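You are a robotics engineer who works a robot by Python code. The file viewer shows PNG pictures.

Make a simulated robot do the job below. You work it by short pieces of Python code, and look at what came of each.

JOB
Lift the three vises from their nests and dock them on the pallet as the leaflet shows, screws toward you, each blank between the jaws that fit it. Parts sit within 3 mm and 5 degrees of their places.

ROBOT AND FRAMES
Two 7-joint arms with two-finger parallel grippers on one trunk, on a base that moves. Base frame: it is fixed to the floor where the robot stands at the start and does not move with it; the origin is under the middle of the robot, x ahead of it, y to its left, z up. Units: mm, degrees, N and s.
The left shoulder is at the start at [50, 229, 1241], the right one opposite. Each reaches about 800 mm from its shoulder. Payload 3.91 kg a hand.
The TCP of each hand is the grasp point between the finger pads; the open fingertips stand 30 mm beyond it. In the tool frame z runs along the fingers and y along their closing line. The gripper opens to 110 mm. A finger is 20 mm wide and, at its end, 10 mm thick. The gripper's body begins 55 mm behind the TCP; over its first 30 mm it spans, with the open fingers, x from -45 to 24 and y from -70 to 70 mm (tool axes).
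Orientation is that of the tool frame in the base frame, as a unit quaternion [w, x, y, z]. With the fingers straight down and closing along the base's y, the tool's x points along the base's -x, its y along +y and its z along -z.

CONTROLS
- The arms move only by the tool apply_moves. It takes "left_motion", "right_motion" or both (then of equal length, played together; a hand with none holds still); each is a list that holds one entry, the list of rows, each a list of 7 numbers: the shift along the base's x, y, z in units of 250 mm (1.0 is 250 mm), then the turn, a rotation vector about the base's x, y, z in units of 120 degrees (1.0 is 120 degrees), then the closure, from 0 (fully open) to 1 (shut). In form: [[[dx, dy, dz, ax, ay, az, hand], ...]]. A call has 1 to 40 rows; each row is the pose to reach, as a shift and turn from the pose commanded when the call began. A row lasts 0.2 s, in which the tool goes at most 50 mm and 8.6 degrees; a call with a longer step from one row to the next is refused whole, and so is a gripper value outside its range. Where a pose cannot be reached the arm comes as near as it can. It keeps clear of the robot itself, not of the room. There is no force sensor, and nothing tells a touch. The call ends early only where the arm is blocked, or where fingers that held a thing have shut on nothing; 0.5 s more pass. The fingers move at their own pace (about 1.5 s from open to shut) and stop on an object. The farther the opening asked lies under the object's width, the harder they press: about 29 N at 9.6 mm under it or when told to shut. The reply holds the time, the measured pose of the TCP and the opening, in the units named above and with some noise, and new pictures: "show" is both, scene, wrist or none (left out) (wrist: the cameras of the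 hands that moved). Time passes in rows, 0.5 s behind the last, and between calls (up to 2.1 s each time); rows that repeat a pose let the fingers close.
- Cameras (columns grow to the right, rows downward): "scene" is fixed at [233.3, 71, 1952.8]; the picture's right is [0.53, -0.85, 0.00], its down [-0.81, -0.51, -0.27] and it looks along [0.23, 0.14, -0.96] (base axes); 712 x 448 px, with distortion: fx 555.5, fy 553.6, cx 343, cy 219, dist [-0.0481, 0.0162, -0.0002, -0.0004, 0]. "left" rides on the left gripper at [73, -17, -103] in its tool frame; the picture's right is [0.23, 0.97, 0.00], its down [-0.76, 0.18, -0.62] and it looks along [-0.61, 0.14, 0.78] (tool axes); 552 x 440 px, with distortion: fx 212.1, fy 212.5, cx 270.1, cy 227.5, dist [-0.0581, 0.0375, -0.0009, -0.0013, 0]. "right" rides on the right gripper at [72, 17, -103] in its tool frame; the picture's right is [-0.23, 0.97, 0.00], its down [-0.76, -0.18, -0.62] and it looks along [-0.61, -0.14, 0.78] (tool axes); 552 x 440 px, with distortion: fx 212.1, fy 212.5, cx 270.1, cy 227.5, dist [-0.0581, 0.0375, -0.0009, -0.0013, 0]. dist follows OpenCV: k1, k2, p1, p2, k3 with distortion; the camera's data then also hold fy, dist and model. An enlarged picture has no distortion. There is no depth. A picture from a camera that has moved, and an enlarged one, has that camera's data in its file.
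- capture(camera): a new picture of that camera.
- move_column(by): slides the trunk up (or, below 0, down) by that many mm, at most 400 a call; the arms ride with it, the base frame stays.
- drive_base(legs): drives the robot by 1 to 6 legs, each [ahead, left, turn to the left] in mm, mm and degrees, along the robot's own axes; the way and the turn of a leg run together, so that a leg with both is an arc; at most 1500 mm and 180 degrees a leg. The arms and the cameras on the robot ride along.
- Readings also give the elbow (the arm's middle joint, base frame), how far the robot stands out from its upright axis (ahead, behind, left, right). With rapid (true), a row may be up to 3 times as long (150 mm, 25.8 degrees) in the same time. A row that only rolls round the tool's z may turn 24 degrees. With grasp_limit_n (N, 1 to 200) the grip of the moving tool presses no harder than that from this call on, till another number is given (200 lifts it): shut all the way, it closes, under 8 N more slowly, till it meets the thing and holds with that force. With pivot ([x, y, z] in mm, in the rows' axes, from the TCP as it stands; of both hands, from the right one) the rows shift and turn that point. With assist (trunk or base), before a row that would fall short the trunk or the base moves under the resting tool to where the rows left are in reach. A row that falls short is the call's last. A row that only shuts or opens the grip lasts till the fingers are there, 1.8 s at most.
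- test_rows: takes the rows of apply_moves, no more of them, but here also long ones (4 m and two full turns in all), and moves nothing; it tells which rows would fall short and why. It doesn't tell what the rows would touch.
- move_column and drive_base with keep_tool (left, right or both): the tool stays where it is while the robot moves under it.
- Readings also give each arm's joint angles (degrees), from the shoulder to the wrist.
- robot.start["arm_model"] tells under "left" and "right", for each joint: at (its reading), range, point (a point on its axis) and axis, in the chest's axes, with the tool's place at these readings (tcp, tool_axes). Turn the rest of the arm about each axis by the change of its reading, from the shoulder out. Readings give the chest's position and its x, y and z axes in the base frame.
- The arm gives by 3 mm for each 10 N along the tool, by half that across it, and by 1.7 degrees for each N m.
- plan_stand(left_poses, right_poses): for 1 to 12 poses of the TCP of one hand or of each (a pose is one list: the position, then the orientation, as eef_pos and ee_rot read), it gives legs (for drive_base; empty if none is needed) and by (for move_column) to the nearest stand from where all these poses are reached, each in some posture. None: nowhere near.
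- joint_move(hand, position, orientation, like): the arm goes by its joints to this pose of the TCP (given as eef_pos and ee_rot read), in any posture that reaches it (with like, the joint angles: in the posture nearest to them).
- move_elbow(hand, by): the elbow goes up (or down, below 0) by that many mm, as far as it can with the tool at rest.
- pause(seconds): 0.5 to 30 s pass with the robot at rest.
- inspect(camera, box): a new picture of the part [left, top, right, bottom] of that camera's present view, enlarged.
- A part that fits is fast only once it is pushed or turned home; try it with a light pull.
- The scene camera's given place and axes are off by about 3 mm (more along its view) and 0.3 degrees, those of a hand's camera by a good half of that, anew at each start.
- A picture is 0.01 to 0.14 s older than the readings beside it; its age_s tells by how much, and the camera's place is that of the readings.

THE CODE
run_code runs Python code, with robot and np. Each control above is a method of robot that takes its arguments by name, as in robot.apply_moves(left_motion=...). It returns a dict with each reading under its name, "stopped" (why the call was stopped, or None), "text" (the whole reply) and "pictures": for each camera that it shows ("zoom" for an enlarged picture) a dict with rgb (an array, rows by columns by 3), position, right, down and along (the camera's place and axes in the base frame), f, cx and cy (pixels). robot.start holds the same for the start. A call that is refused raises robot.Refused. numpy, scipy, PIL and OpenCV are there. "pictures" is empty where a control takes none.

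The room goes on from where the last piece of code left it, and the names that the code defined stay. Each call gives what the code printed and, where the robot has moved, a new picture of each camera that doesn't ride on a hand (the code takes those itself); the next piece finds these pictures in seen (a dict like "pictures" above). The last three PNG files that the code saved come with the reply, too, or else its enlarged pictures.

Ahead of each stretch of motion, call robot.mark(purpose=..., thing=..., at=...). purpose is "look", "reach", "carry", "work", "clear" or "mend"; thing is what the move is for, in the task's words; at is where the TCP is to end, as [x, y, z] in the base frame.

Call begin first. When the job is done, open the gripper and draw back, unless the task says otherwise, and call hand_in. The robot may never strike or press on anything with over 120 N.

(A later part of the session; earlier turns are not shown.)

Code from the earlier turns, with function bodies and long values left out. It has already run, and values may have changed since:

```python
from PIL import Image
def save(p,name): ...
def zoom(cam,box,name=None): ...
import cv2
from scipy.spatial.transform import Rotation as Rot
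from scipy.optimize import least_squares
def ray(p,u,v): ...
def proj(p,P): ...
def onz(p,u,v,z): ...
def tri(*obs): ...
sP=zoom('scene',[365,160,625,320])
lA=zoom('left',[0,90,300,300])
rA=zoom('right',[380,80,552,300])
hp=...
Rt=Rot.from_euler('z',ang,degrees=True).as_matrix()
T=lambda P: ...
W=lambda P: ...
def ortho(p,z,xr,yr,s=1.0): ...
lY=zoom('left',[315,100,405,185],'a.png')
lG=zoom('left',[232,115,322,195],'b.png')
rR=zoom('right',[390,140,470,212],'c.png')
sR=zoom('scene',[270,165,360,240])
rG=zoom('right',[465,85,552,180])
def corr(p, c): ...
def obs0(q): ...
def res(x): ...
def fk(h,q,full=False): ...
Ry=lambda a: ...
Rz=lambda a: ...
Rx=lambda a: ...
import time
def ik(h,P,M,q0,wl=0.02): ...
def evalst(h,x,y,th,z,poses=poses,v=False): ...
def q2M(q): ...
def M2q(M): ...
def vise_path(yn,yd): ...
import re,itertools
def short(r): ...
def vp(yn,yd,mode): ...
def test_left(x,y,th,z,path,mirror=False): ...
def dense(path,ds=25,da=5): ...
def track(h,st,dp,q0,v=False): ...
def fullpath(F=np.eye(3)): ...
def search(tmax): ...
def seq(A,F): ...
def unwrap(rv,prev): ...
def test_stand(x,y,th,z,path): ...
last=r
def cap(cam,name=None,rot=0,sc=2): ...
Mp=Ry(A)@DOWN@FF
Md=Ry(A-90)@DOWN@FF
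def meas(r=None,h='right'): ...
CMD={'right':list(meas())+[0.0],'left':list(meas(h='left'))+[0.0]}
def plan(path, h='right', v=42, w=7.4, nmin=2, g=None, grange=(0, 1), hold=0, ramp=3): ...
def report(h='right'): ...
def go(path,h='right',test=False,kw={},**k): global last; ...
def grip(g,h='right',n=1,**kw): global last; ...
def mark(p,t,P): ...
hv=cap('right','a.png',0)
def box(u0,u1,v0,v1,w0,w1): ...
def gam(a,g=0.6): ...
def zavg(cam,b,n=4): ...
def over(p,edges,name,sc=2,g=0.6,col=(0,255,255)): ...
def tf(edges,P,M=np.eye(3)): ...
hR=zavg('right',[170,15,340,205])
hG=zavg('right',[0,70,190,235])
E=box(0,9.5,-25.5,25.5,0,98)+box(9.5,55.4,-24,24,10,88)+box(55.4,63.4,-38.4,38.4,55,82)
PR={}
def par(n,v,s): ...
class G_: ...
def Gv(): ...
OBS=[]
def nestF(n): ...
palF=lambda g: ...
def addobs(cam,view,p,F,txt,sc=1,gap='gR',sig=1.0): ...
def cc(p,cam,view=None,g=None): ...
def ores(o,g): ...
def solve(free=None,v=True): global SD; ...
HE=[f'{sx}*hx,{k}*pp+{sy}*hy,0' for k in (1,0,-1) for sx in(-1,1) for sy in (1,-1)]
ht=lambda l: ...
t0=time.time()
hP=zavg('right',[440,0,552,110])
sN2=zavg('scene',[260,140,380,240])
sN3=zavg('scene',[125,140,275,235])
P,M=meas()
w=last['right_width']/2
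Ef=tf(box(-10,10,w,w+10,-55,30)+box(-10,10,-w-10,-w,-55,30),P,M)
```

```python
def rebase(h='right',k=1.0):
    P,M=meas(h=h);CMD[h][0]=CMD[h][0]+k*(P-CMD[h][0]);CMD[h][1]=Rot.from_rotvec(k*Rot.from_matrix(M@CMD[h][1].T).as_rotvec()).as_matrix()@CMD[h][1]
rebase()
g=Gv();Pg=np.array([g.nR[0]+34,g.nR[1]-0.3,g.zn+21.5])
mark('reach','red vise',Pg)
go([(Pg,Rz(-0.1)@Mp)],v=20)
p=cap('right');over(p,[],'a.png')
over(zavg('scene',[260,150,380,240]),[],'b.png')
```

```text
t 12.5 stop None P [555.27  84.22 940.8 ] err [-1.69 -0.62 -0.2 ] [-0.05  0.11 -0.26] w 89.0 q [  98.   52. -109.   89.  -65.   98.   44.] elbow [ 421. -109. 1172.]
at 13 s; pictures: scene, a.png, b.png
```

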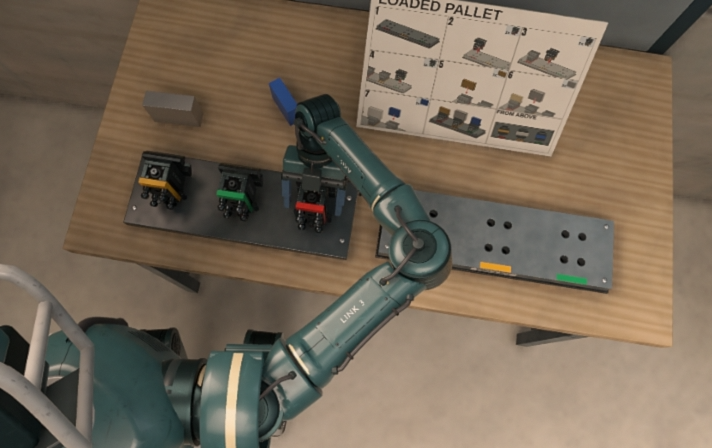

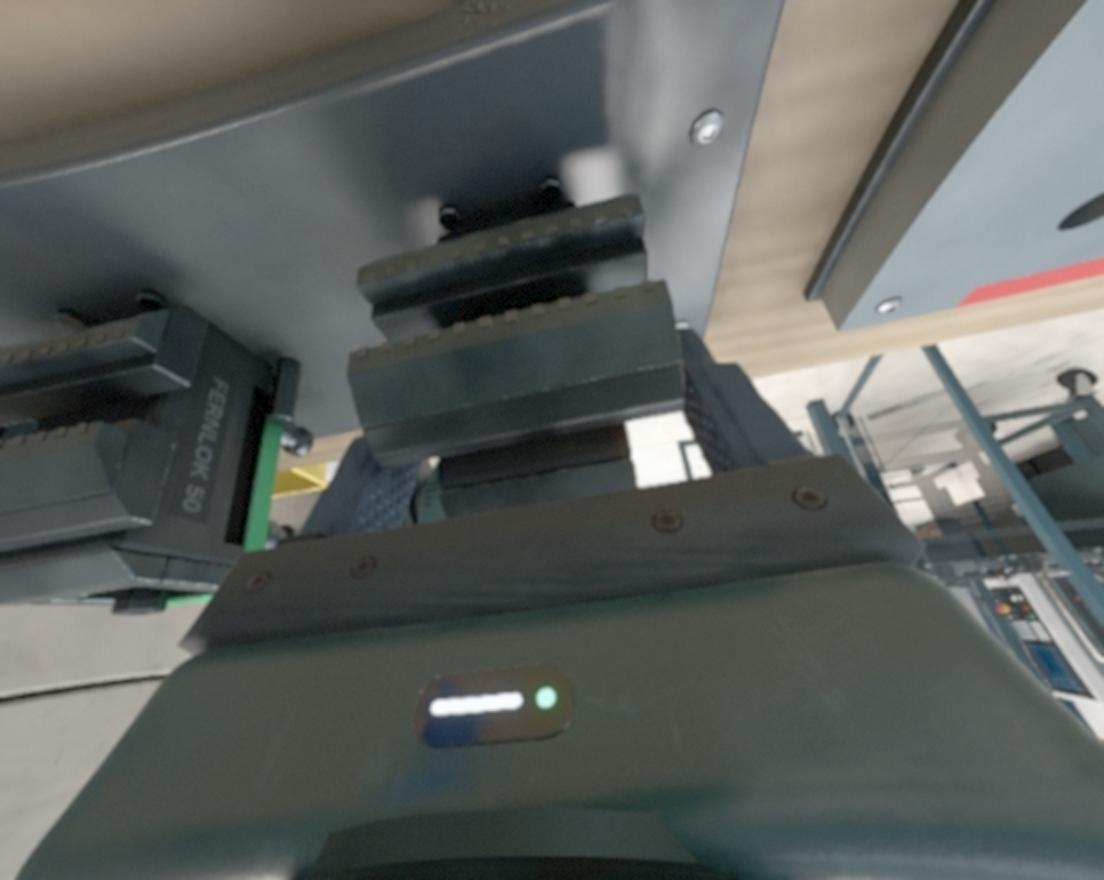

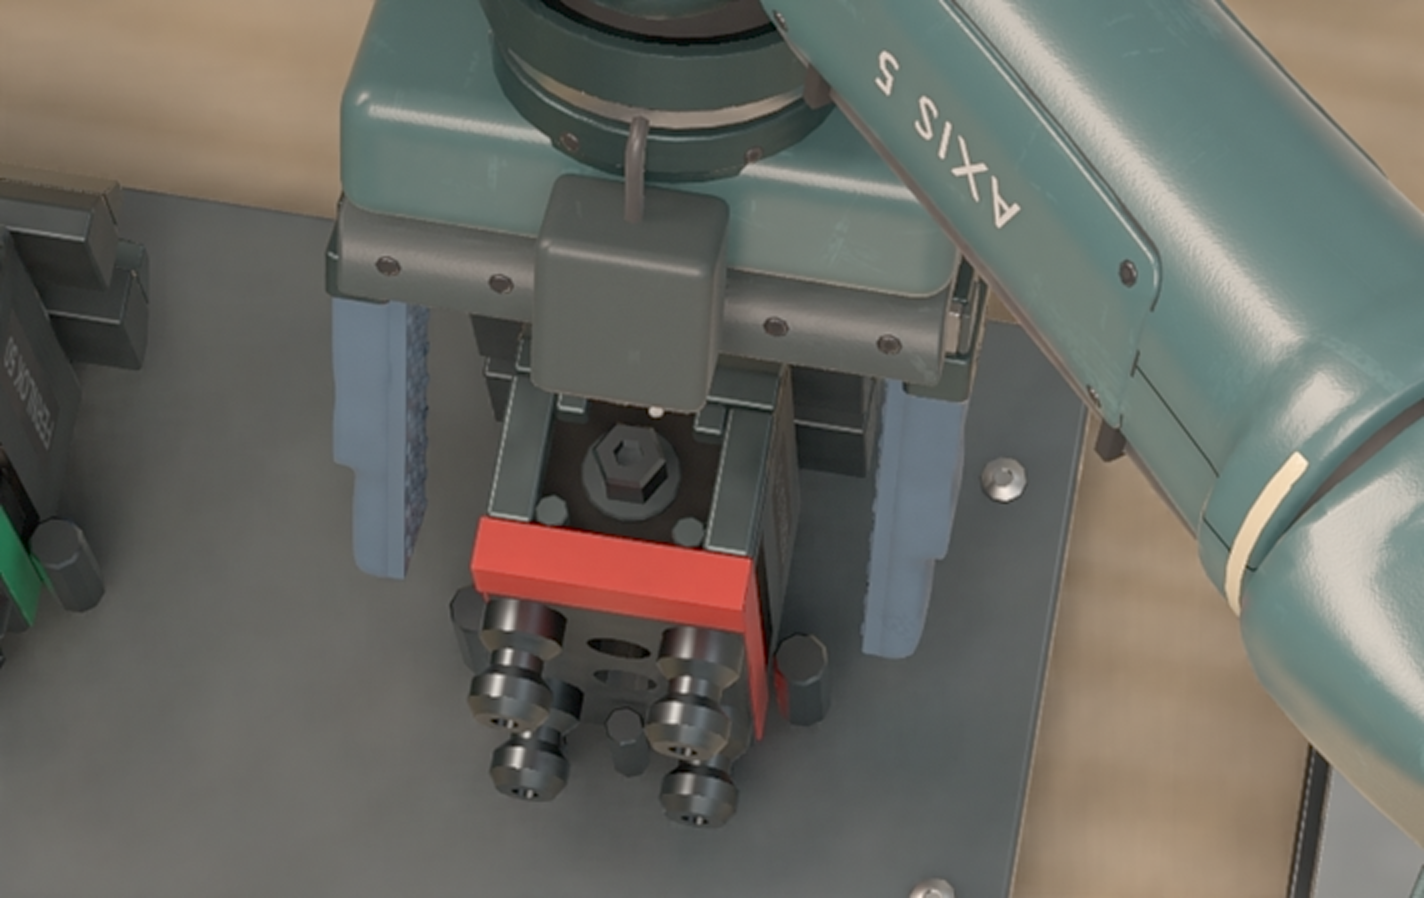

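```python
def close(dP=(0,0,0),h='right',g=1.0,**kw):
    global last
    d=(W(dP)/250).tolist();g0=CMD[h][2]
    rows=[d+[0,0,0,g0+(g-g0)*.15],d+[0,0,0,g]] if np.linalg.norm(dP)>0 else [d+[0,0,0,g]]
    last=robot.apply_moves(**{h+'_motion':[rows]},**kw);CMD[h][0]=CMD[h][0]+dP;CMD[h][2]=g;report(h)
close([1.4,0.5,0])
gR1=zavg('right',[160,80,360,270]);over(gR1,[],'a.png');PgR,MgR=meas()
def viseE(g,gap):
    E=box(0,g.bt,-g.bw,g.bw,-g.L2,g.L)
    for s in (1,-1):
        pr=[(g.j0,gap-g.e),(g.js,gap-g.e),(g.js,gap),(g.jt,gap),(g.jt,gap+g.t1),(g.js,gap+g.c),(g.j1,gap+g.o),(g.j0,gap+g.o)]
        for (u,w),(u2,w2) in zip(pr,pr[1:]+pr[:1]):
            for v in (-g.jw,g.jw): E.append((np.array([u,v,s*w]),np.array([u2,v,s*w2])))
    return E
g=Gv();over(cc(gR1,'cr'),tf(viseE(g,g.gR),*nestF('R')(g)),'b.png')
over(zavg('scene',[260,150,380,240]),[],'c.png')
```

```text
t 13.9 stop None P [557.69  83.52 940.8 ] err [-0.67 -1.82 -0.2 ] [-0.13  0.13 -0.12] w 50.2 q [  98.   51. -109.   89.  -65.   98.   44.] elbow [ 422. -106. 1168.]
at 14 s; pictures: scene, a.png, b.png, c.png
```

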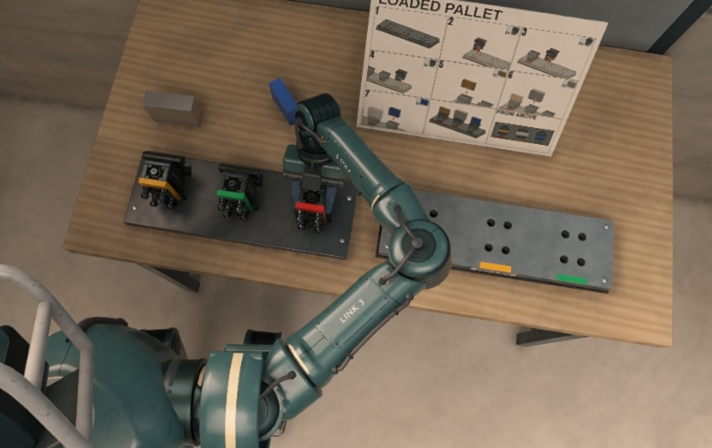

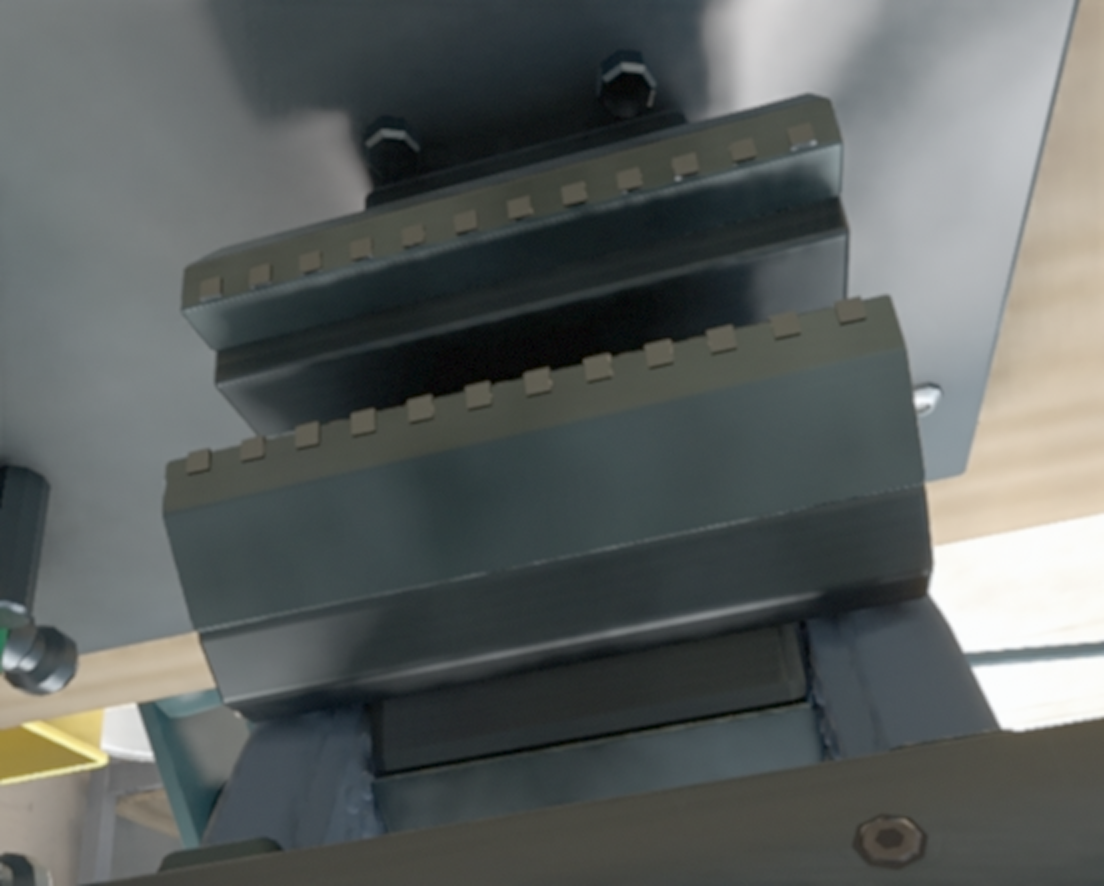

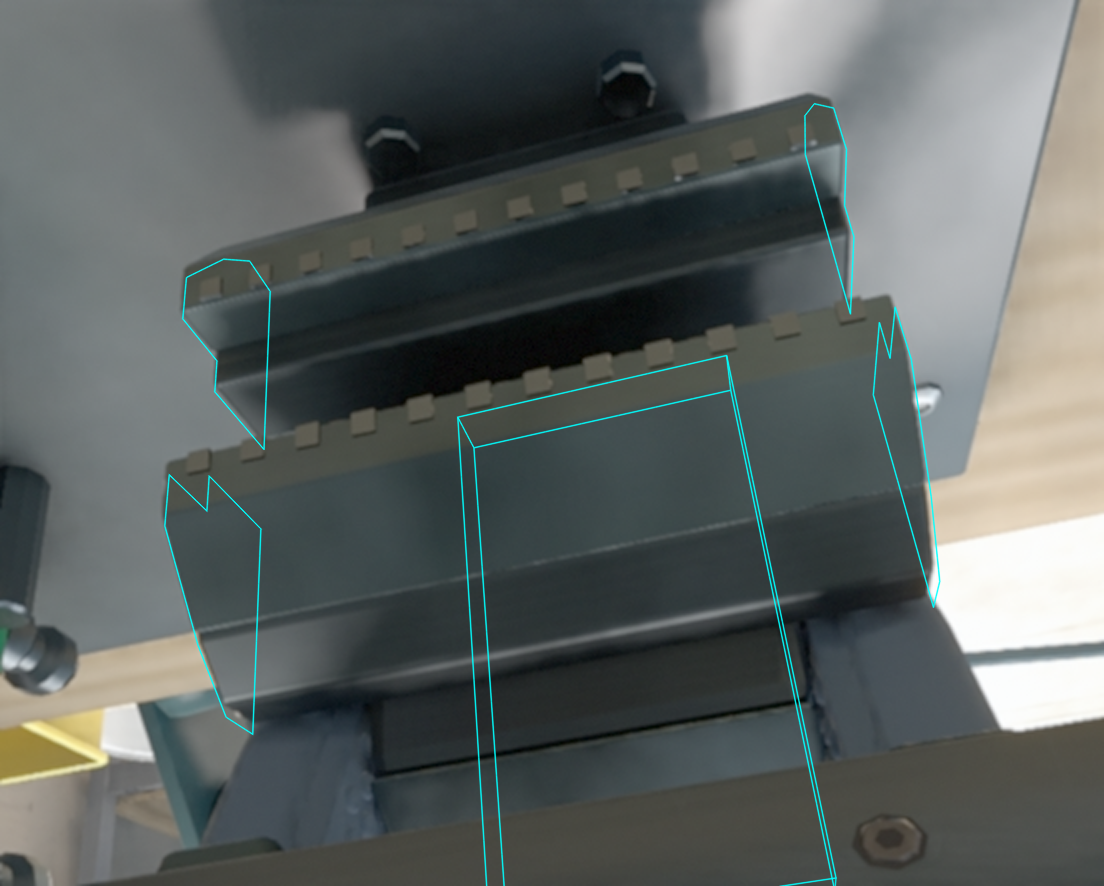

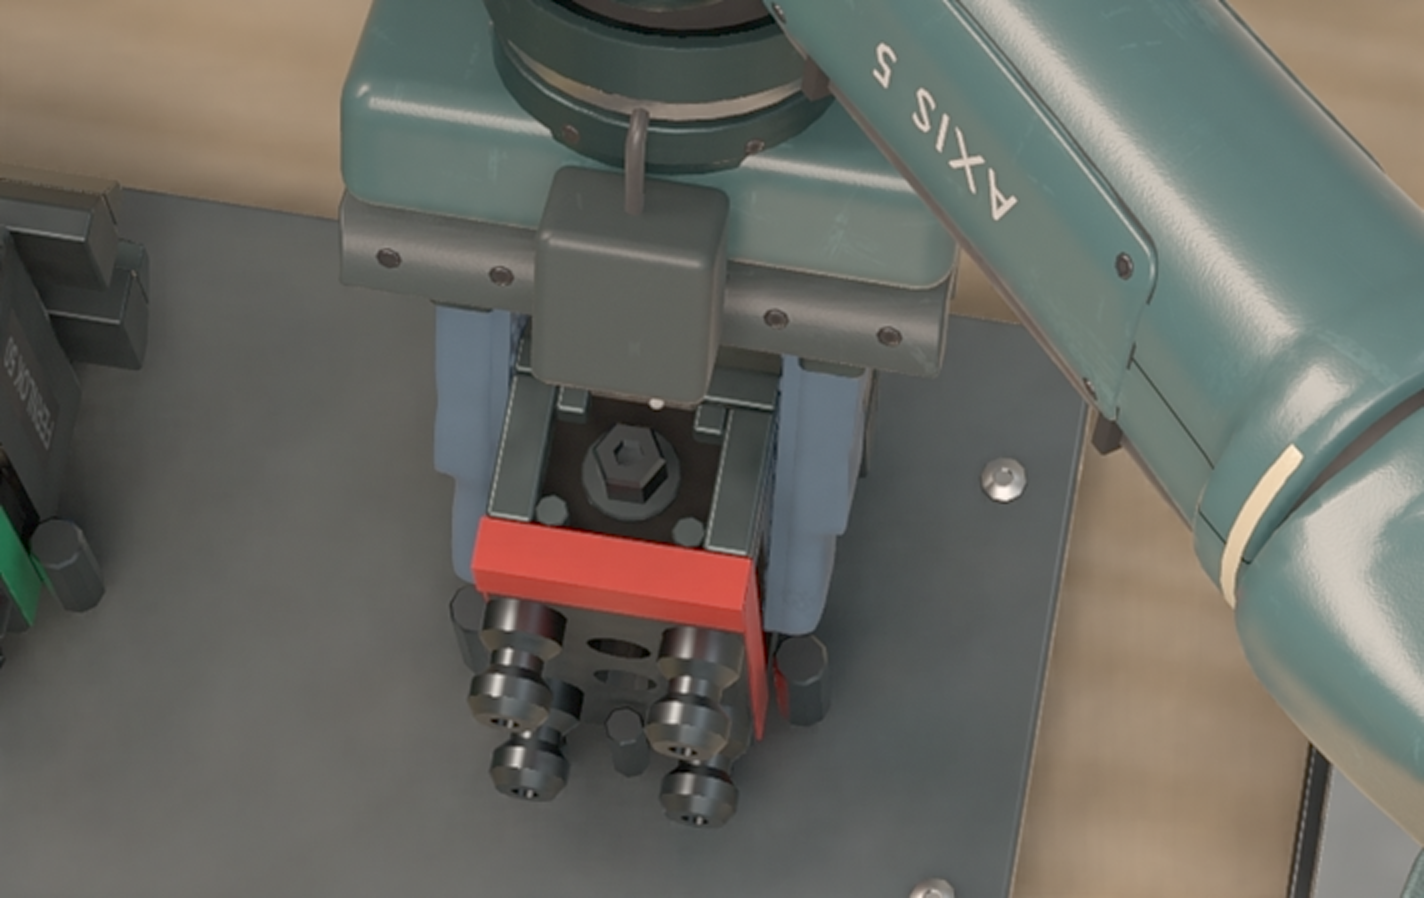

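```python
VS=[.7,.7,.7,.12,.12,.12]
for k in ('vl0','vr0','vr1'): PR[k][2]=np.array(VS)
par('vr2',np.zeros(6),VS)
JAW='167,463:jt,jw,g;890,294:jt,-jw,g;164,513:jt,jw,g+t1;905,345:jt,-jw,g+t1;198,634:js,jw,g+c;923,484:js,-jw,g+c;224,704:j1,jw,g+o;932,571:j1,-jw,g+o;184,268:jt,jw,-g-t1;830,98:jt,-jw,-g-t1;182,310:jt,jw,-g;842,141:jt,-jw,-g;217,352:js,jw,-g;839,195:js,-jw,-g;216,386:js,jw,-g+e;848,231:js,-jw,-g+e'
addobs('cr','vr2',gR1,nestF('R'),JAW,sc=2);solve()
g=Gv()
rebase(k=0.5)
P0c=CMD['right'][0].copy()
Pd=np.array([g.px-21.3+g.so,g.py+g.pp-0.5,g.zp+34.5]);print(Pd)
mark('carry','red vise',Pd)
go([(P0c+[0,0,42],CMD['right'][1]),([545,-25,1015],Ry(-48)@Mp),(Pd+[0,0,62],Md),(Pd+[0,0,31],Md)],v=24,w=6)
p=cap('right');over(p,[],'a.png')
over(zavg('scene',[365,165,485,270]),[],'b.png')
```

```text
bw=25.61 bt=9.60 L=51.17 j0=56.00 j1=61.58 js=67.52 jt=74.74 jw=38.17 su=24.25 sl=57.10 st=22.57 ww=24.28 ub=54.03 uc=45.72 Lb=42.84 Le=50.77 e=5.07 o=23.19 c=17.12 t1=6.49 hx=25.97 hy=17.03 gR=11.01 gG=14.64 gY=17.87 zn=918.84 zp=879.84 px=552.70 py=-284.86 pa=-0.07 pp=150.02 L2=45.04 so=0.72 sx0=-69.15 sx1=-57.34 sw=30.08
cs [-1.41 -0.21  4.51 -0.11 -0.08  0.05] +- [1.58 1.91 2.05 0.1  0.09 0.12]
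cl [ 0.29 -0.38  2.8   0.02  0.11 -0.02] +- [1.04 1.36 1.43 0.14 0.13 0.13]
cr [-1.03  0.99 -3.57  0.03 -0.02 -0.09] +- [0.78 1.32 1.17 0.1  0.12 0.1 ]
nR [522.93  85.24  -0.17] +- [0.75 0.65 0.15]
nG [523.26 235.7   -0.15] +- [0.89 0.85 0.15]
nY [523.32 385.82   0.26] +- [1.11 1.12 0.19]
vl0 [ 0.04 -0.06  0.19  0.01  0.04 -0.01] +- [0.66 0.68 0.69 0.11 0.11 0.11]
vr0 [-0.12  0.35 -0.41  0.01  0.09  0.01] +- [0.68 0.66 0.7  0.1  0.1  0.09]
vr1 [-0.24 -0.8   0.46  0.04 -0.06 -0.04] +- [0.52 0.56 0.52 0.1  0.09 0.08]
vr2 [ 0.21  0.53 -0.27 -0.03 -0.03 -0.  ] +- [0.52 0.57 0.52 0.11 0.11 0.09]
rms [1.7, 1.5, 1.1, 1.8, 1.5, 0.3, 0.4, 0.2, 0.6, 1.1, 0.8, 0.8, 0.6, 0.5, 0.6, 0.6]
  outlier 0 (j0,-jw,gR+o) [-4.92  2.02]
[ 532.12 -135.33  914.34]
t 18.6 stop None P [ 531.49 -138.23  944.6 ] err [-0.63 -2.9  -0.74] [0.13 0.99 0.02] w 49.6 q [ 116.  128. -126.  126. -134.   29.   25.] elbow [  68. -181. 1054.]
at 19 s; pictures: scene, a.png, b.png
```

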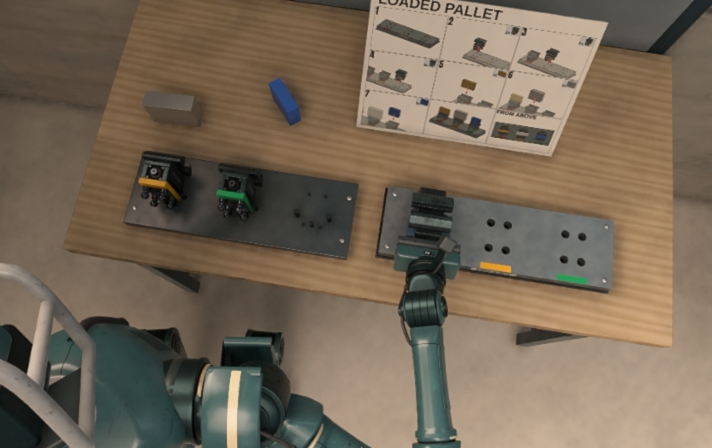

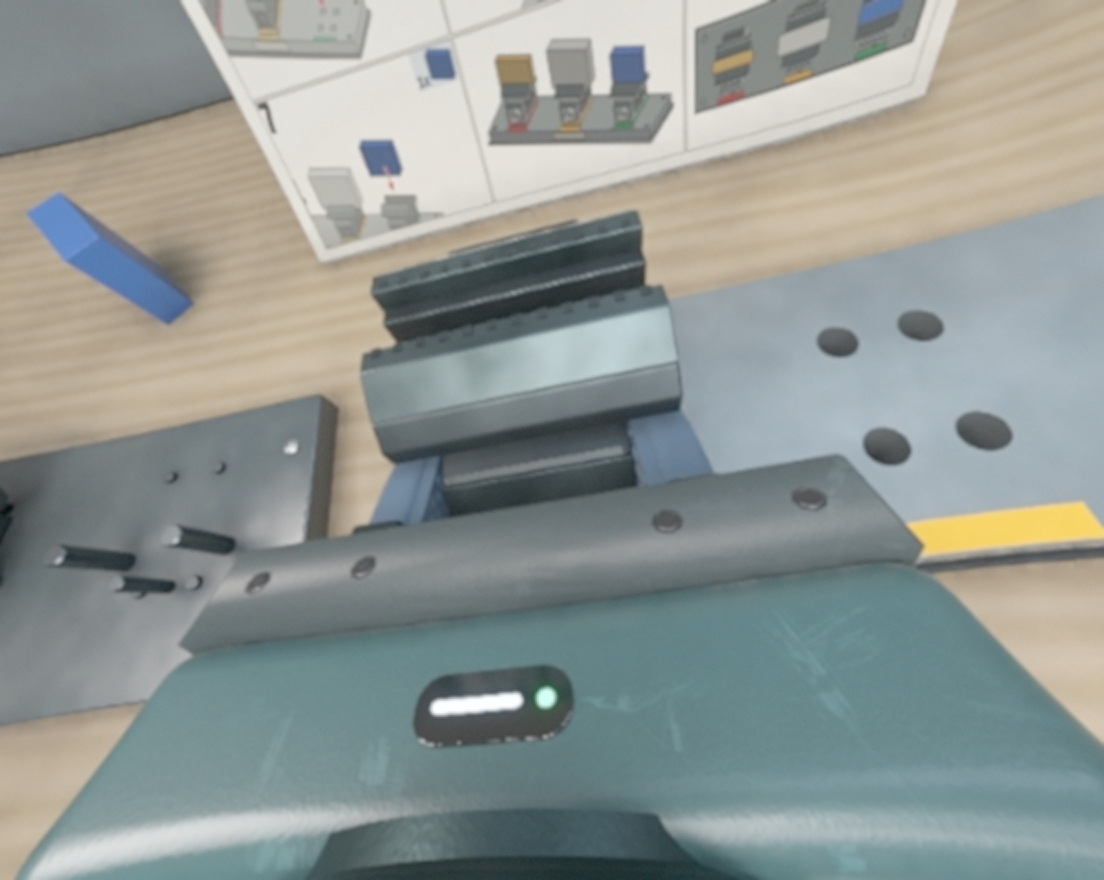

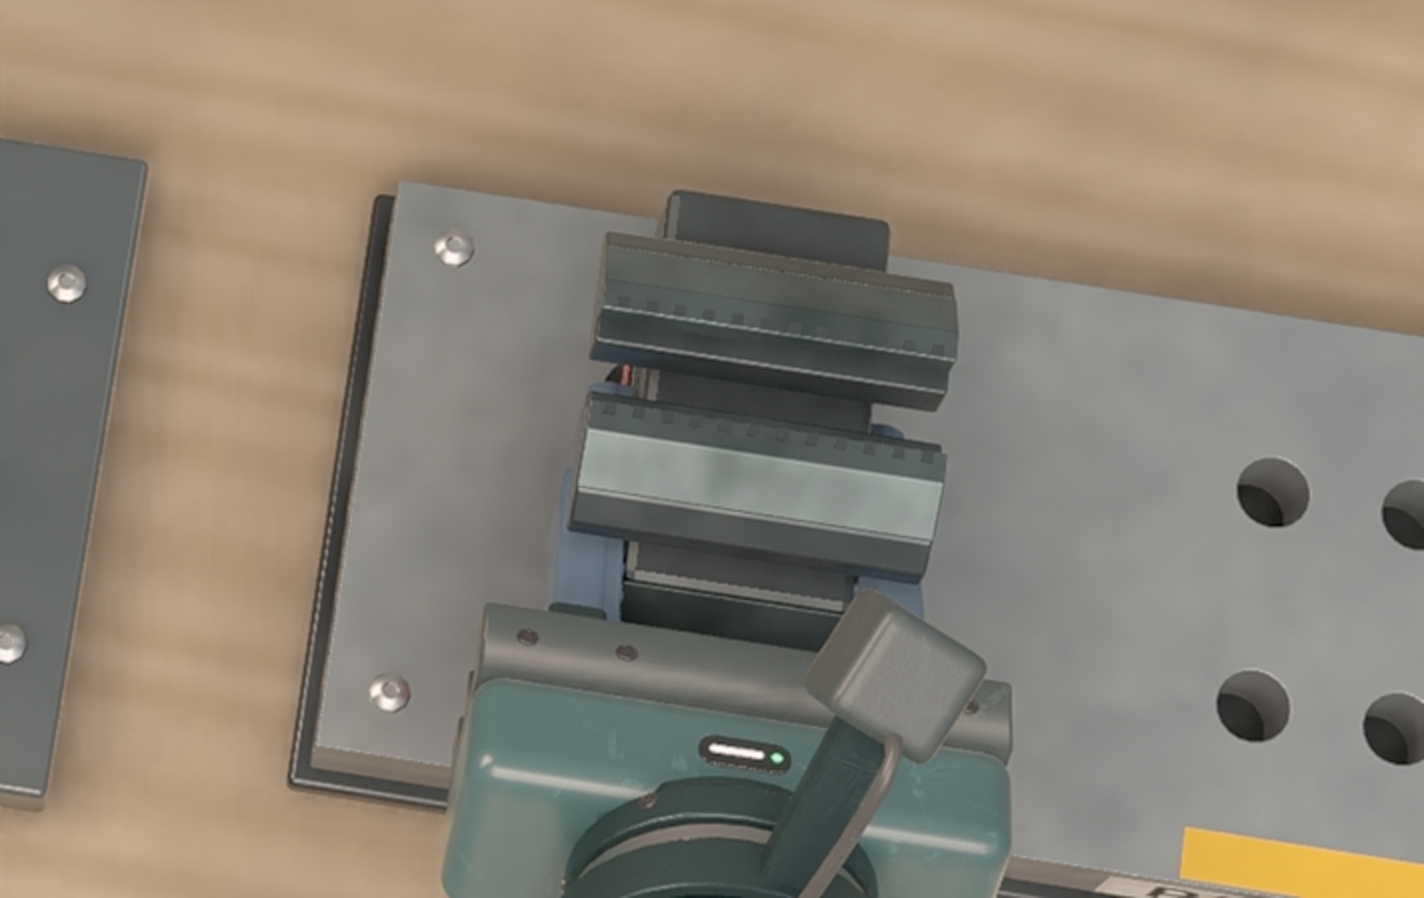

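```python
d1=zavg('right',[160,80,360,270]);over(d1,[],'a.png')
d1p=zavg('right',[380,130,552,295]);over(d1p,[],'b.png')
d1s=zavg('scene',[385,175,485,245]);over(d1s,[],'c.png')
```

```text
at 19 s; pictures: a.png, b.png, c.png
```

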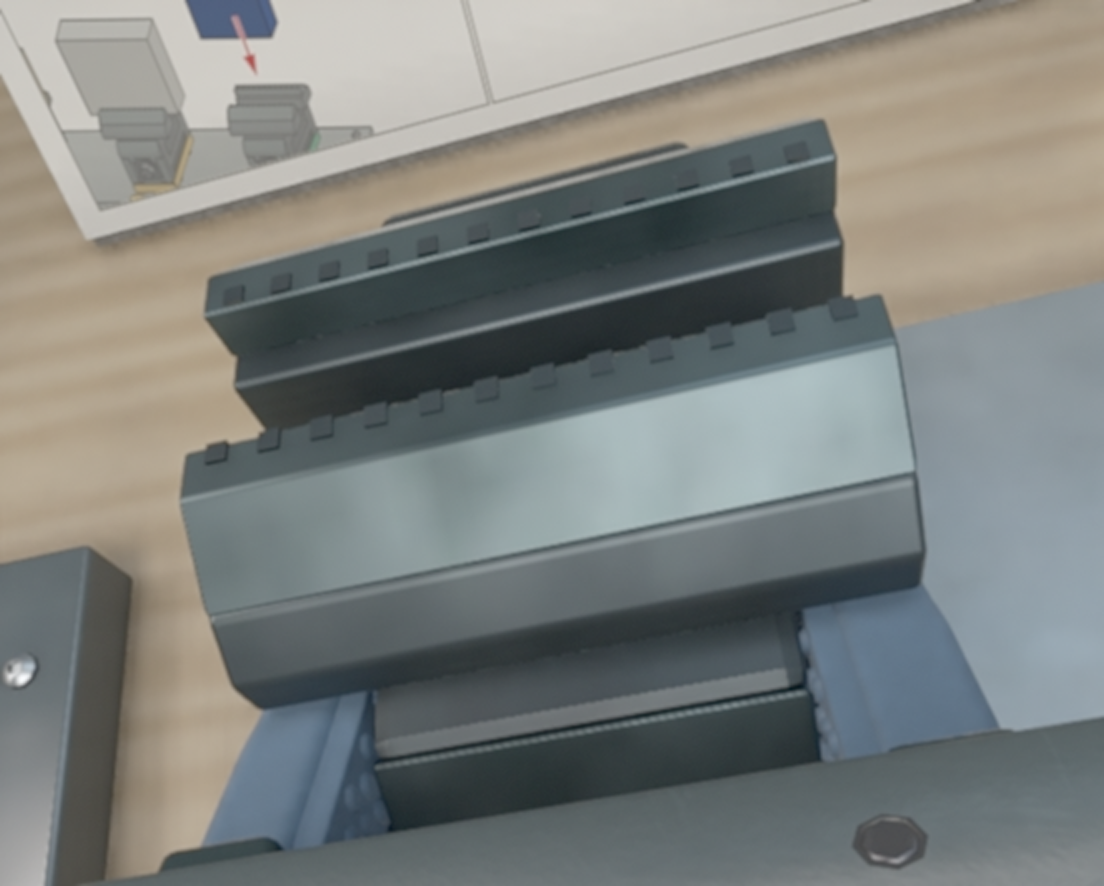

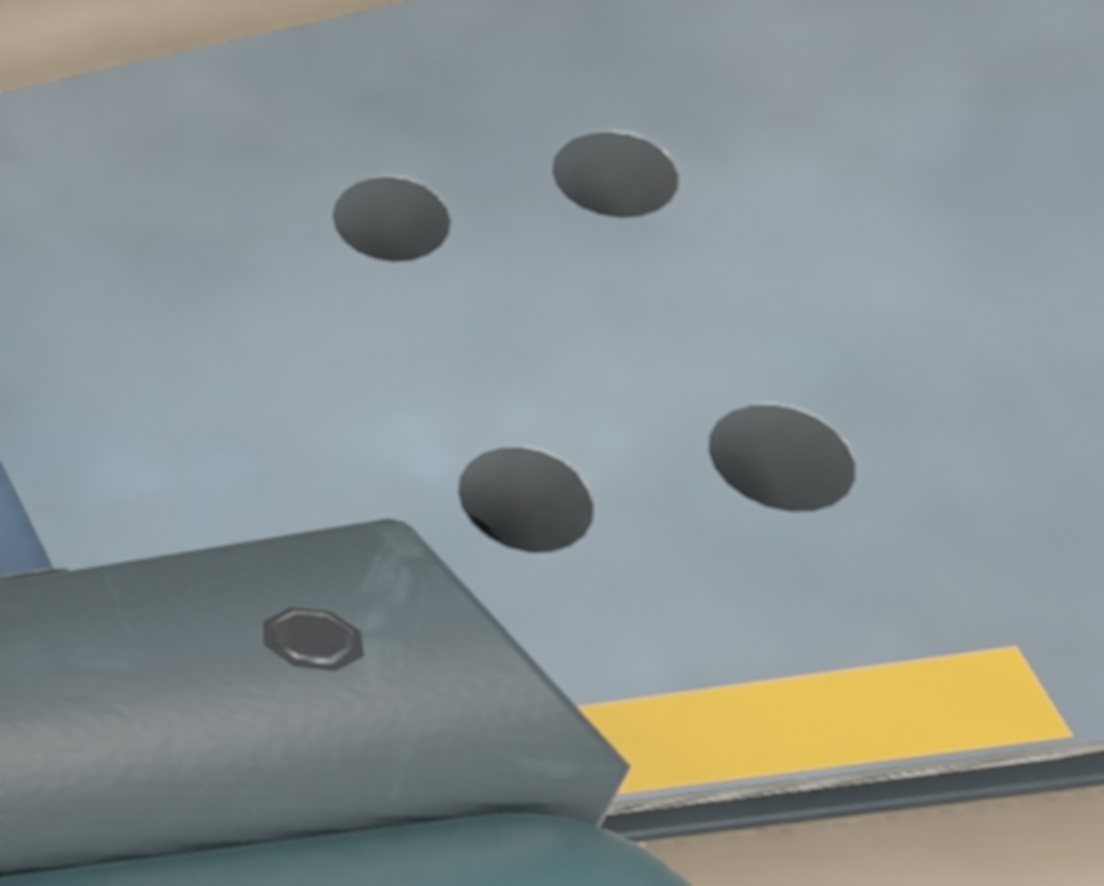

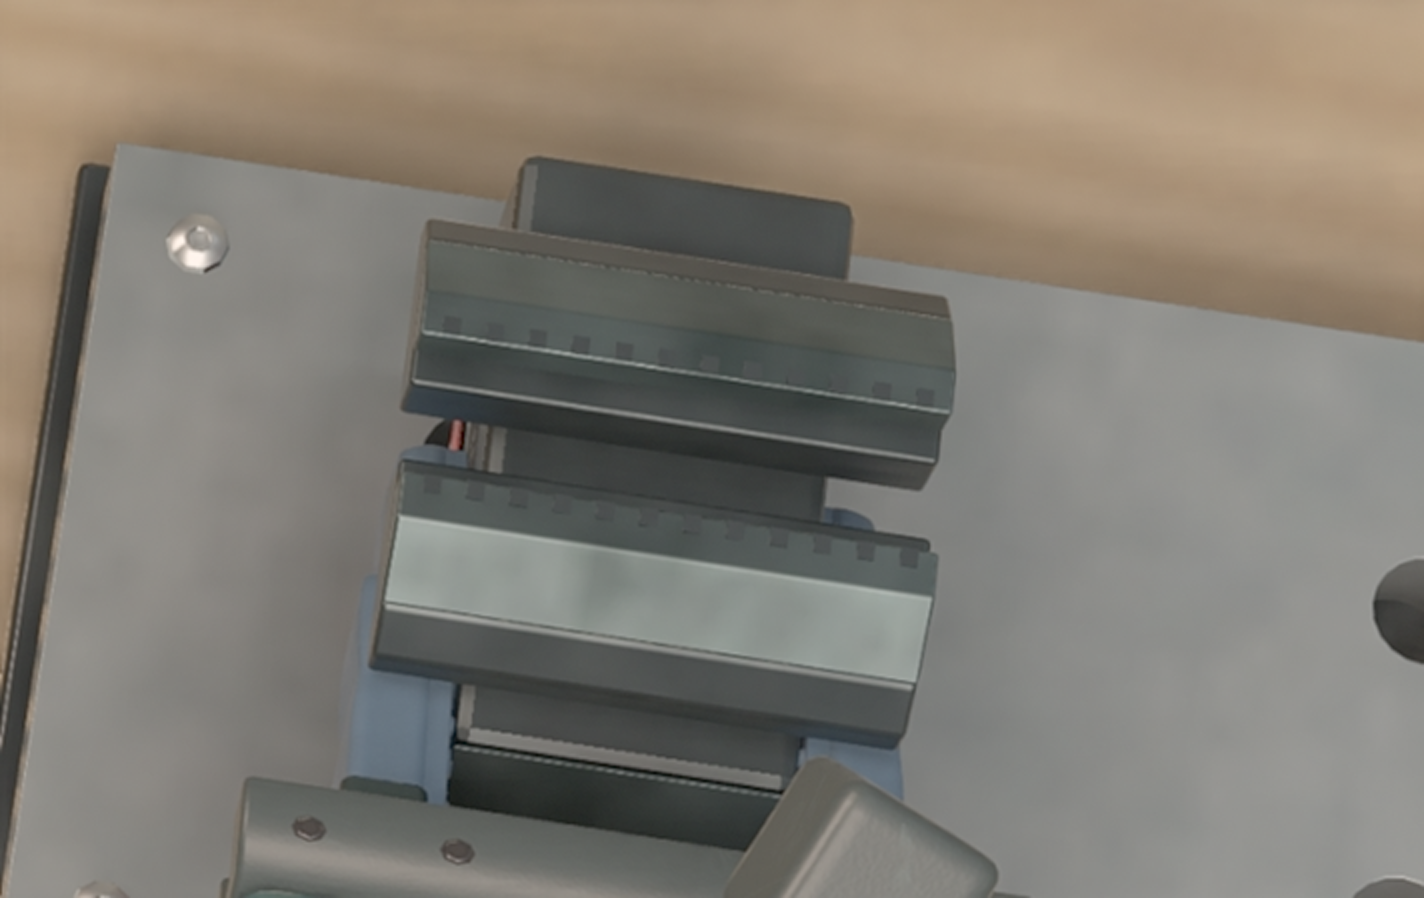

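```python
def dockF(n,k):
    def F(g):
        P,M=palF(g);h=getattr(g,n)
        return P+M@(np.array([g.so,k*g.pp,0])+h[:3]),M@cv2.Rodrigues(np.radians(h[3:]))[0]@RY90
    return F
RY90=Ry(-90)
par('h1',[0,0,30,0,0,0],[20,20,20,10,10,10]);par('vr3',np.zeros(6),VS)
addobs('cr','vr3',d1,dockF('h1',1),'186,455:jt,jw,g;881,294:jt,-jw,g;181,501:jt,jw,g+t1;896,342:jt,-jw,g+t1;210,618:js,jw,g+c;915,474:js,-jw,g+c;233,685:j1,jw,g+o;925,556:j1,-jw,g+o;257,707:j0,jw,g+o;921,584:j0,-jw,g+o;209,278:jt,jw,-g-t1;826,120:jt,-jw,-g-t1;205,316:jt,jw,-g;836,155:jt,-jw,-g;237,355:js,jw,-g;835,210:js,-jw,-g;235,387:js,jw,-g+e;843,241:js,-jw,-g+e;377,767:ub,ww,Lb;809,690:ub,-ww,Lb',sc=2)
addobs('cr','vr3',d1p,palF,'392,218.5:hx,hy,0;616,173.5:hx,-hy,0;526,499:-hx,hy,0;782,457:-hx,-hy,0;1017,646:sx1,-sw,0;1073,735:sx0,-sw,0',sc=2,sig=.6)
addobs('cs',None,d1s,dockF('h1',1),'422,332:jt,jw,-g;951,413:jt,-jw,-g;412,380:js,jw,-g+e;937,461:js,-jw,-g+e;397,514:jt,jw,g+t1;932,597:jt,-jw,g+t1;384,602:js,jw,g+c;915,685:js,-jw,g+c;938,553:jt,-jw,g;930,540:js,-jw,g-e;369,665:j0,jw,g+o;897,746:j0,-jw,g+o;401,408:j0,jw,-g+e;922,489:j0,-jw,-g+e',sc=2)
solve()
def studs(n,k):
    g=Gv();P,M=dockF(n,k)(g);Pp,Mq=palF(g)
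    for sx in(-1,1):
        for sy in (1,-1): print('stud',sx,sy,P+M@[-g.st,sy*g.hy,-sx*g.hx+g.so]-(Pp+Mq@[sx*g.hx,k*g.pp+sy*g.hy,0]))
    Pt,Mt=meas();print('tcp in vise',M.T@(Pt-P),'rel rot',Rot.from_matrix(M.T@Mt@Mp.T).as_rotvec(degrees=True))
studs('h1',1)
```

```text
bw=25.62 bt=9.60 L=51.19 j0=56.06 j1=61.59 js=67.54 jt=74.75 jw=38.20 su=24.25 sl=57.13 st=22.55 ww=24.35 ub=54.11 uc=45.75 Lb=43.15 Le=50.83 e=4.99 o=23.12 c=17.23 t1=6.51 hx=25.99 hy=17.03 gR=11.00 gG=14.65 gY=17.89 zn=920.24 zp=881.26 px=553.40 py=-285.24 pa=-0.07 pp=150.09 L2=45.08 so=0.69 sx0=-69.08 sx1=-57.22 sw=30.12
cs [-1.39 -0.93  2.93 -0.1  -0.06  0.05] +- [1.36 1.72 1.66 0.09 0.08 0.1 ]
cl [ 0.3   0.62  1.99 -0.02  0.11 -0.01] +- [1.01 1.14 1.15 0.14 0.12 0.13]
cr [-0.96  2.19 -4.87  0.02 -0.03 -0.09] +- [0.62 0.61 0.78 0.09 0.1  0.09]
nR [523.63  85.05  -0.16] +- [0.59 0.61 0.12]
nG [523.93 235.56  -0.14] +- [0.75 0.76 0.13]
nY [524.   385.71   0.28] +- [0.96 0.97 0.17]
vl0 [ 0.04  0.09  0.15 -0.01  0.04 -0.  ] +- [0.66 0.67 0.69 0.11 0.11 0.11]
vr0 [-0.06  0.43 -0.26 -0.01  0.08  0.02] +- [0.67 0.67 0.64 0.09 0.1  0.08]
vr1 [-0.15 -0.94  0.45  0.05 -0.03 -0.04] +- [0.46 0.56 0.51 0.09 0.09 0.07]
vr2 [ 0.35  0.33 -0.27 -0.02 -0.02  0.  ] +- [0.47 0.54 0.51 0.11 0.11 0.09]
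h1 [-3.35 -2.19 23.94  0.17  4.01  0.07] +- [0.53 0.33 0.66 0.21 0.27 0.13]
vr3 [-0.28  0.34 -0.18 -0.01 -0.04 -0.02] +- [0.53 0.69 0.6  0.09 0.1  0.08]
rms [1.7, 1.5, 1.0, 1.8, 1.4, 0.3, 0.4, 0.2, 0.6, 1.1, 0.8, 0.8, 0.6, 0.6, 0.5, 0.6, 0.6, 0.3, 0.4]
  outlier 0 (j0,-jw,gR+o) [-4.87  2.02]
stud -1 1 [-4.89 -2.15  3.37]
stud -1 -1 [-4.85 -2.15  3.26]
stud 1 1 [-5.01 -2.09 -0.27]
stud 1 -1 [-4.98 -2.09 -0.37]
tcp in vise [37.95 -0.77 22.14] rel rot [ 0.02 -3.02  0.05]
at 19 s; pictures: none, as the robot has not moved
```

```python
def camrel(p,view,F):
    g=Gv();q=cc(p,'cr',view);P,M=F(g);C=Rt.T@np.c_[q['right'],q['down'],q['along']];return M.T@(T(q['position'])-P),M.T@C
a=camrel(gR1,'vr2',nestF('R'));b=camrel(d1,'vr3',dockF('h1',1))
Rrel=b[1]@a[1].T;print('tcp in vise now',b[0]+Rrel@(np.array([34.3,0,21])-a[0]),Rot.from_matrix(Rrel).as_rotvec(degrees=True))
def aim(n,k,z):
    # tool command that puts the held part level, z above its seat
    g=Gv();P,M=dockF(n,k)(g);setattr(g,n,np.array([0,0,z,0,0,0.]));P2,M2=dockF(n,k)(g)
    R=M2@M.T;Pt,Mt=meas()
    return CMD['right'][0]+(P2+R@(Pt-P)-Pt),R@CMD['right'][1]
def lk(p0,p1,uv,guess=None):
    a=cv2.cvtColor(gam(p0['rgb']),cv2.COLOR_RGB2GRAY);b=cv2.cvtColor(gam(p1['rgb']),cv2.COLOR_RGB2GRAY)
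    return cv2.calcOpticalFlowPyrLK(a,b,np.float32(uv),np.float32(uv if guess is None else guess).copy(),winSize=(15,15),maxLevel=2,flags=cv2.OPTFLOW_USE_INITIAL_FLOW)[0]
def holes(p,cam,ks):
    g=Gv();P,M=palF(g);out=[];gr=np.asarray(p['rgb'],float).mean(2);q=cc(p,cam)
    for k in ks:
      for sx in(-1,1):
        for sy in(1,-1):
            c=P+M@[sx*g.hx,k*g.pp+sy*g.hy,0];th=np.linspace(0,2*np.pi,48,endpoint=False);rr=np.linspace(4,13.5,60);ok=True
            for it in range(3):
                X=c+np.c_[np.outer(np.cos(th),rr).ravel(),np.outer(np.sin(th),rr).ravel(),np.zeros(48*60)]
                uv=proj(q,W(X)).astype(np.float32)
                if uv.min()<0 or uv[:,0].max()>gr.shape[1]-1 or uv[:,1].max()>gr.shape[0]-1: ok=False;break
                I=cv2.remap(gr.astype(np.float32),uv[:,0].reshape(48,60),uv[:,1].reshape(48,60),cv2.INTER_LINEAR)
                D=cv2.GaussianBlur(np.gradient(I,axis=1),(5,1),1.2);r=rr[D.argmax(1)]
                e=np.c_[r*np.cos(th),r*np.sin(th)]
                s=least_squares(lambda x:np.linalg.norm(e-x[:2],axis=1)-x[2],[0,0,8.6],loss='cauchy',f_scale=.2);c=c+np.r_[s.x[:2],0]
            if ok and np.percentile(np.abs(s.fun),85)<.3 and abs(s.x[2]-8.7)<.7:
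                u,v=proj(q,W(c))[0];out.append(f'{u:.2f},{v:.2f}:{sx}*hx,{k}*pp+{sy}*hy,0');rad=s.x[2]
    print(len(out),'holes',rad if out else '');return ';'.join(out)
print(holes(d1p,'cr',[0]))
go([aim('h1',1,22.55+3.5)],v=6,w=3)
d2=zavg('right',[160,80,360,270]);over(d2,[],'a.png')
d2p=zavg('right',[380,130,552,295])
d2s=zavg('scene',[385,175,485,245]);over(d2s,[],'c.png')
```

```text
tcp in vise now [36.66  0.   22.11] [ 0.08 -3.22  0.14]
4 holes 8.512687824923653
261.96,249.03:-1*hx,0*pp+1*hy,0;389.84,228.17:-1*hx,0*pp+-1*hy,0;194.93,108.97:1*hx,0*pp+1*hy,0;306.78,86.65:1*hx,0*pp+-1*hy,0
t 19.6 stop None P [ 530.07 -134.15  943.3 ] err [-2.7  -1.16 -2.69] [ 0.21  0.73 -0.28] w 49.5 q [ 120.  131. -130.  127. -139.   26.   26.] elbow [  56. -171. 1038.]
at 20 s; pictures: scene, a.png, c.png
```

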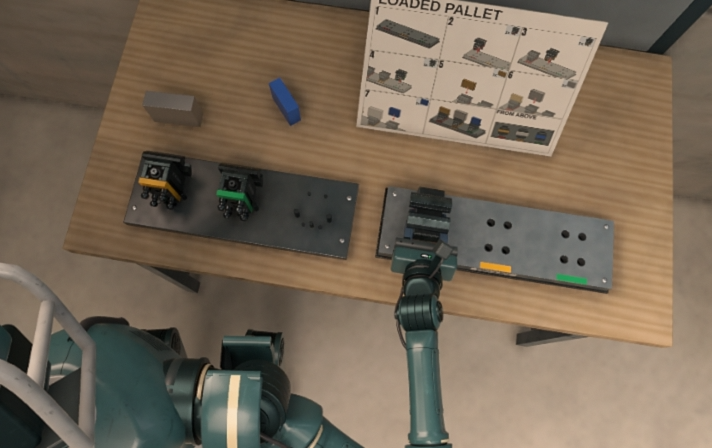

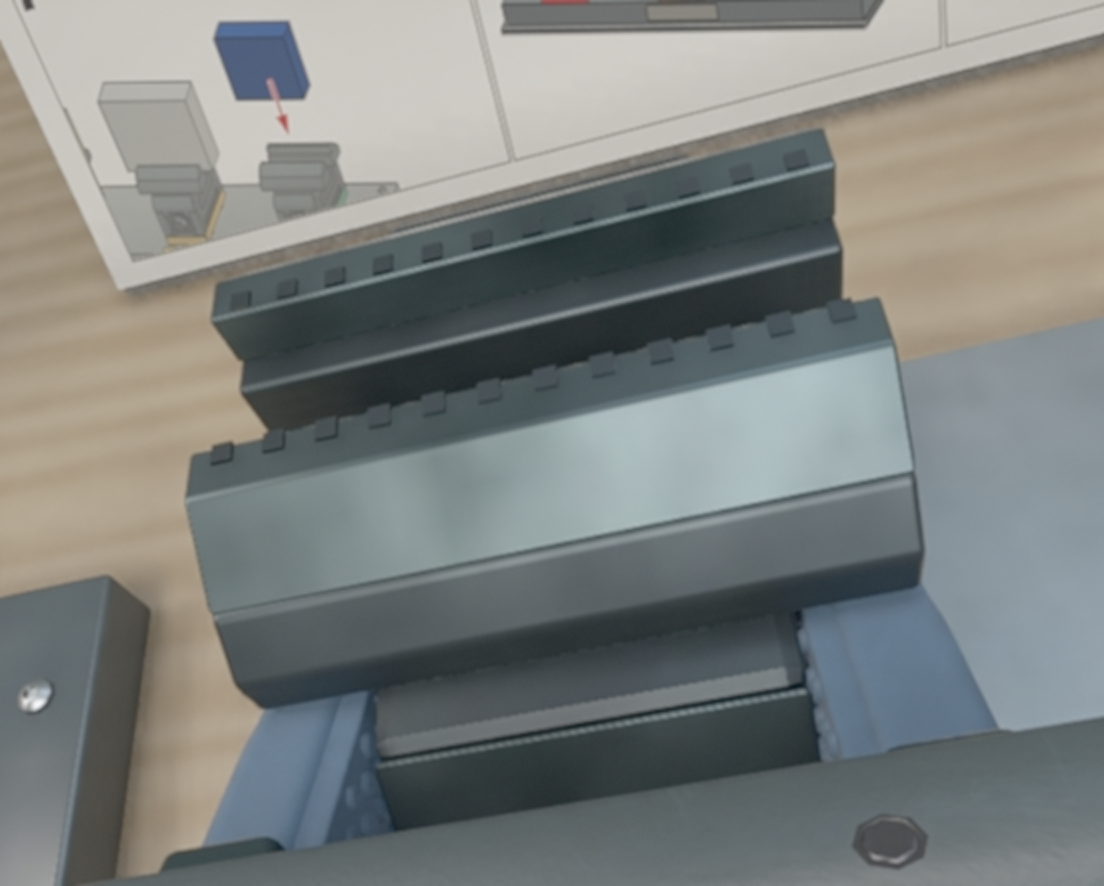

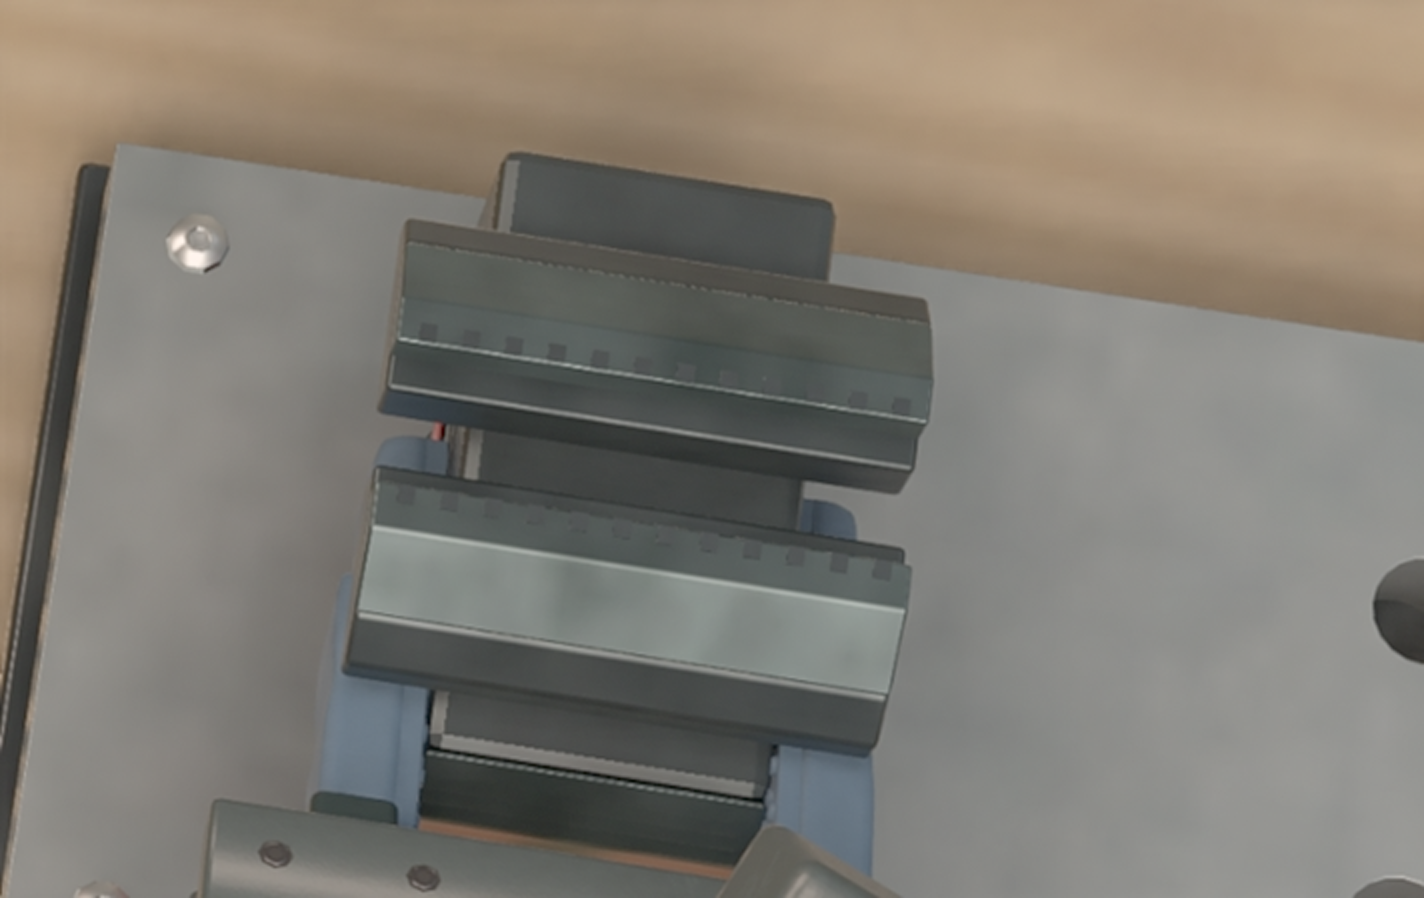

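```python
def follow(o,p0,p1,view,F,shift=(0,0),gap='gR'):
    uv=lk(p0,p1,o[4],o[4]+shift)
    addobs(o[0],view,p1,F,';'.join(f'{u},{v}:'+re.sub(r'\bg[RGY]\b','g',e[1:-1]) for (u,v),e in zip(uv,o[7])),gap=gap)
oH,oS=OBS[16],OBS[18]
par('h2',[0,0,26,0,0,0],[20,20,20,10,10,10]);par('vr4',np.zeros(6),VS)
follow(oH,d1,d2,'vr4',dockF('h2',1));follow(oS,d1s,d2s,None,dockF('h2',1),(-12,4))
addobs('cr','vr4',d2p,palF,holes(d2p,'cr',[0]),sig=.5)
solve(['h2','vr4']);studs('h2',1)
b=camrel(d2,'vr4',dockF('h2',1));Rrel=b[1]@a[1].T;print('tcp in vise now',b[0]+Rrel@(np.array([34.3,0,21])-a[0]),Rot.from_matrix(Rrel).as_rotvec(degrees=True))
d2b=zavg('right',[160,80,360,270]);print('drift',(lk(d2,d2b,OBS[19][4])-OBS[19][4]).mean(0))
```

```text
4 holes 8.526086071521393

h2 [-1.05  0.81 23.92 -0.11  0.68 -0.3 ] +- [0.33 0.27 0.45 0.2  0.24 0.12]
vr4 [ 0.63 -0.5   0.38 -0.06  0.06 -0.01] +- [0.16 0.22 0.43 0.08 0.08 0.05]
rms [1.7, 1.5, 1.0, 1.8, 1.4, 0.3, 0.4, 0.2, 0.6, 1.1, 0.8, 0.8, 0.6, 0.6, 0.5, 0.6, 0.6, 0.3, 0.4, 2.0, 0.6, 0.2]
  outlier 0 (j0,-jw,gR+o) [-4.87  2.02]
  outlier 19 (jt,jw,-gR-t1) [0.14 4.16]
  outlier 19 (jt,-jw,-gR-t1) [-5.81  9.4 ]
stud -1 1 [-1.23  0.91  1.65]
stud -1 -1 [-1.4   0.91  1.72]
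stud 1 1 [-1.23  0.63  1.04]
stud 1 -1 [-1.41  0.64  1.1 ]
tcp in vise [37.84 -0.04 23.62] rel rot [ 0.02 -3.96 -0.15]
tcp in vise now [37.35  0.03 22.22] [ 0.14 -4.04  0.1 ]
drift [0.04 0.05]
at 20 s; pictures: 390_zoom.png, 391_zoom.png, 392_zoom.png
```

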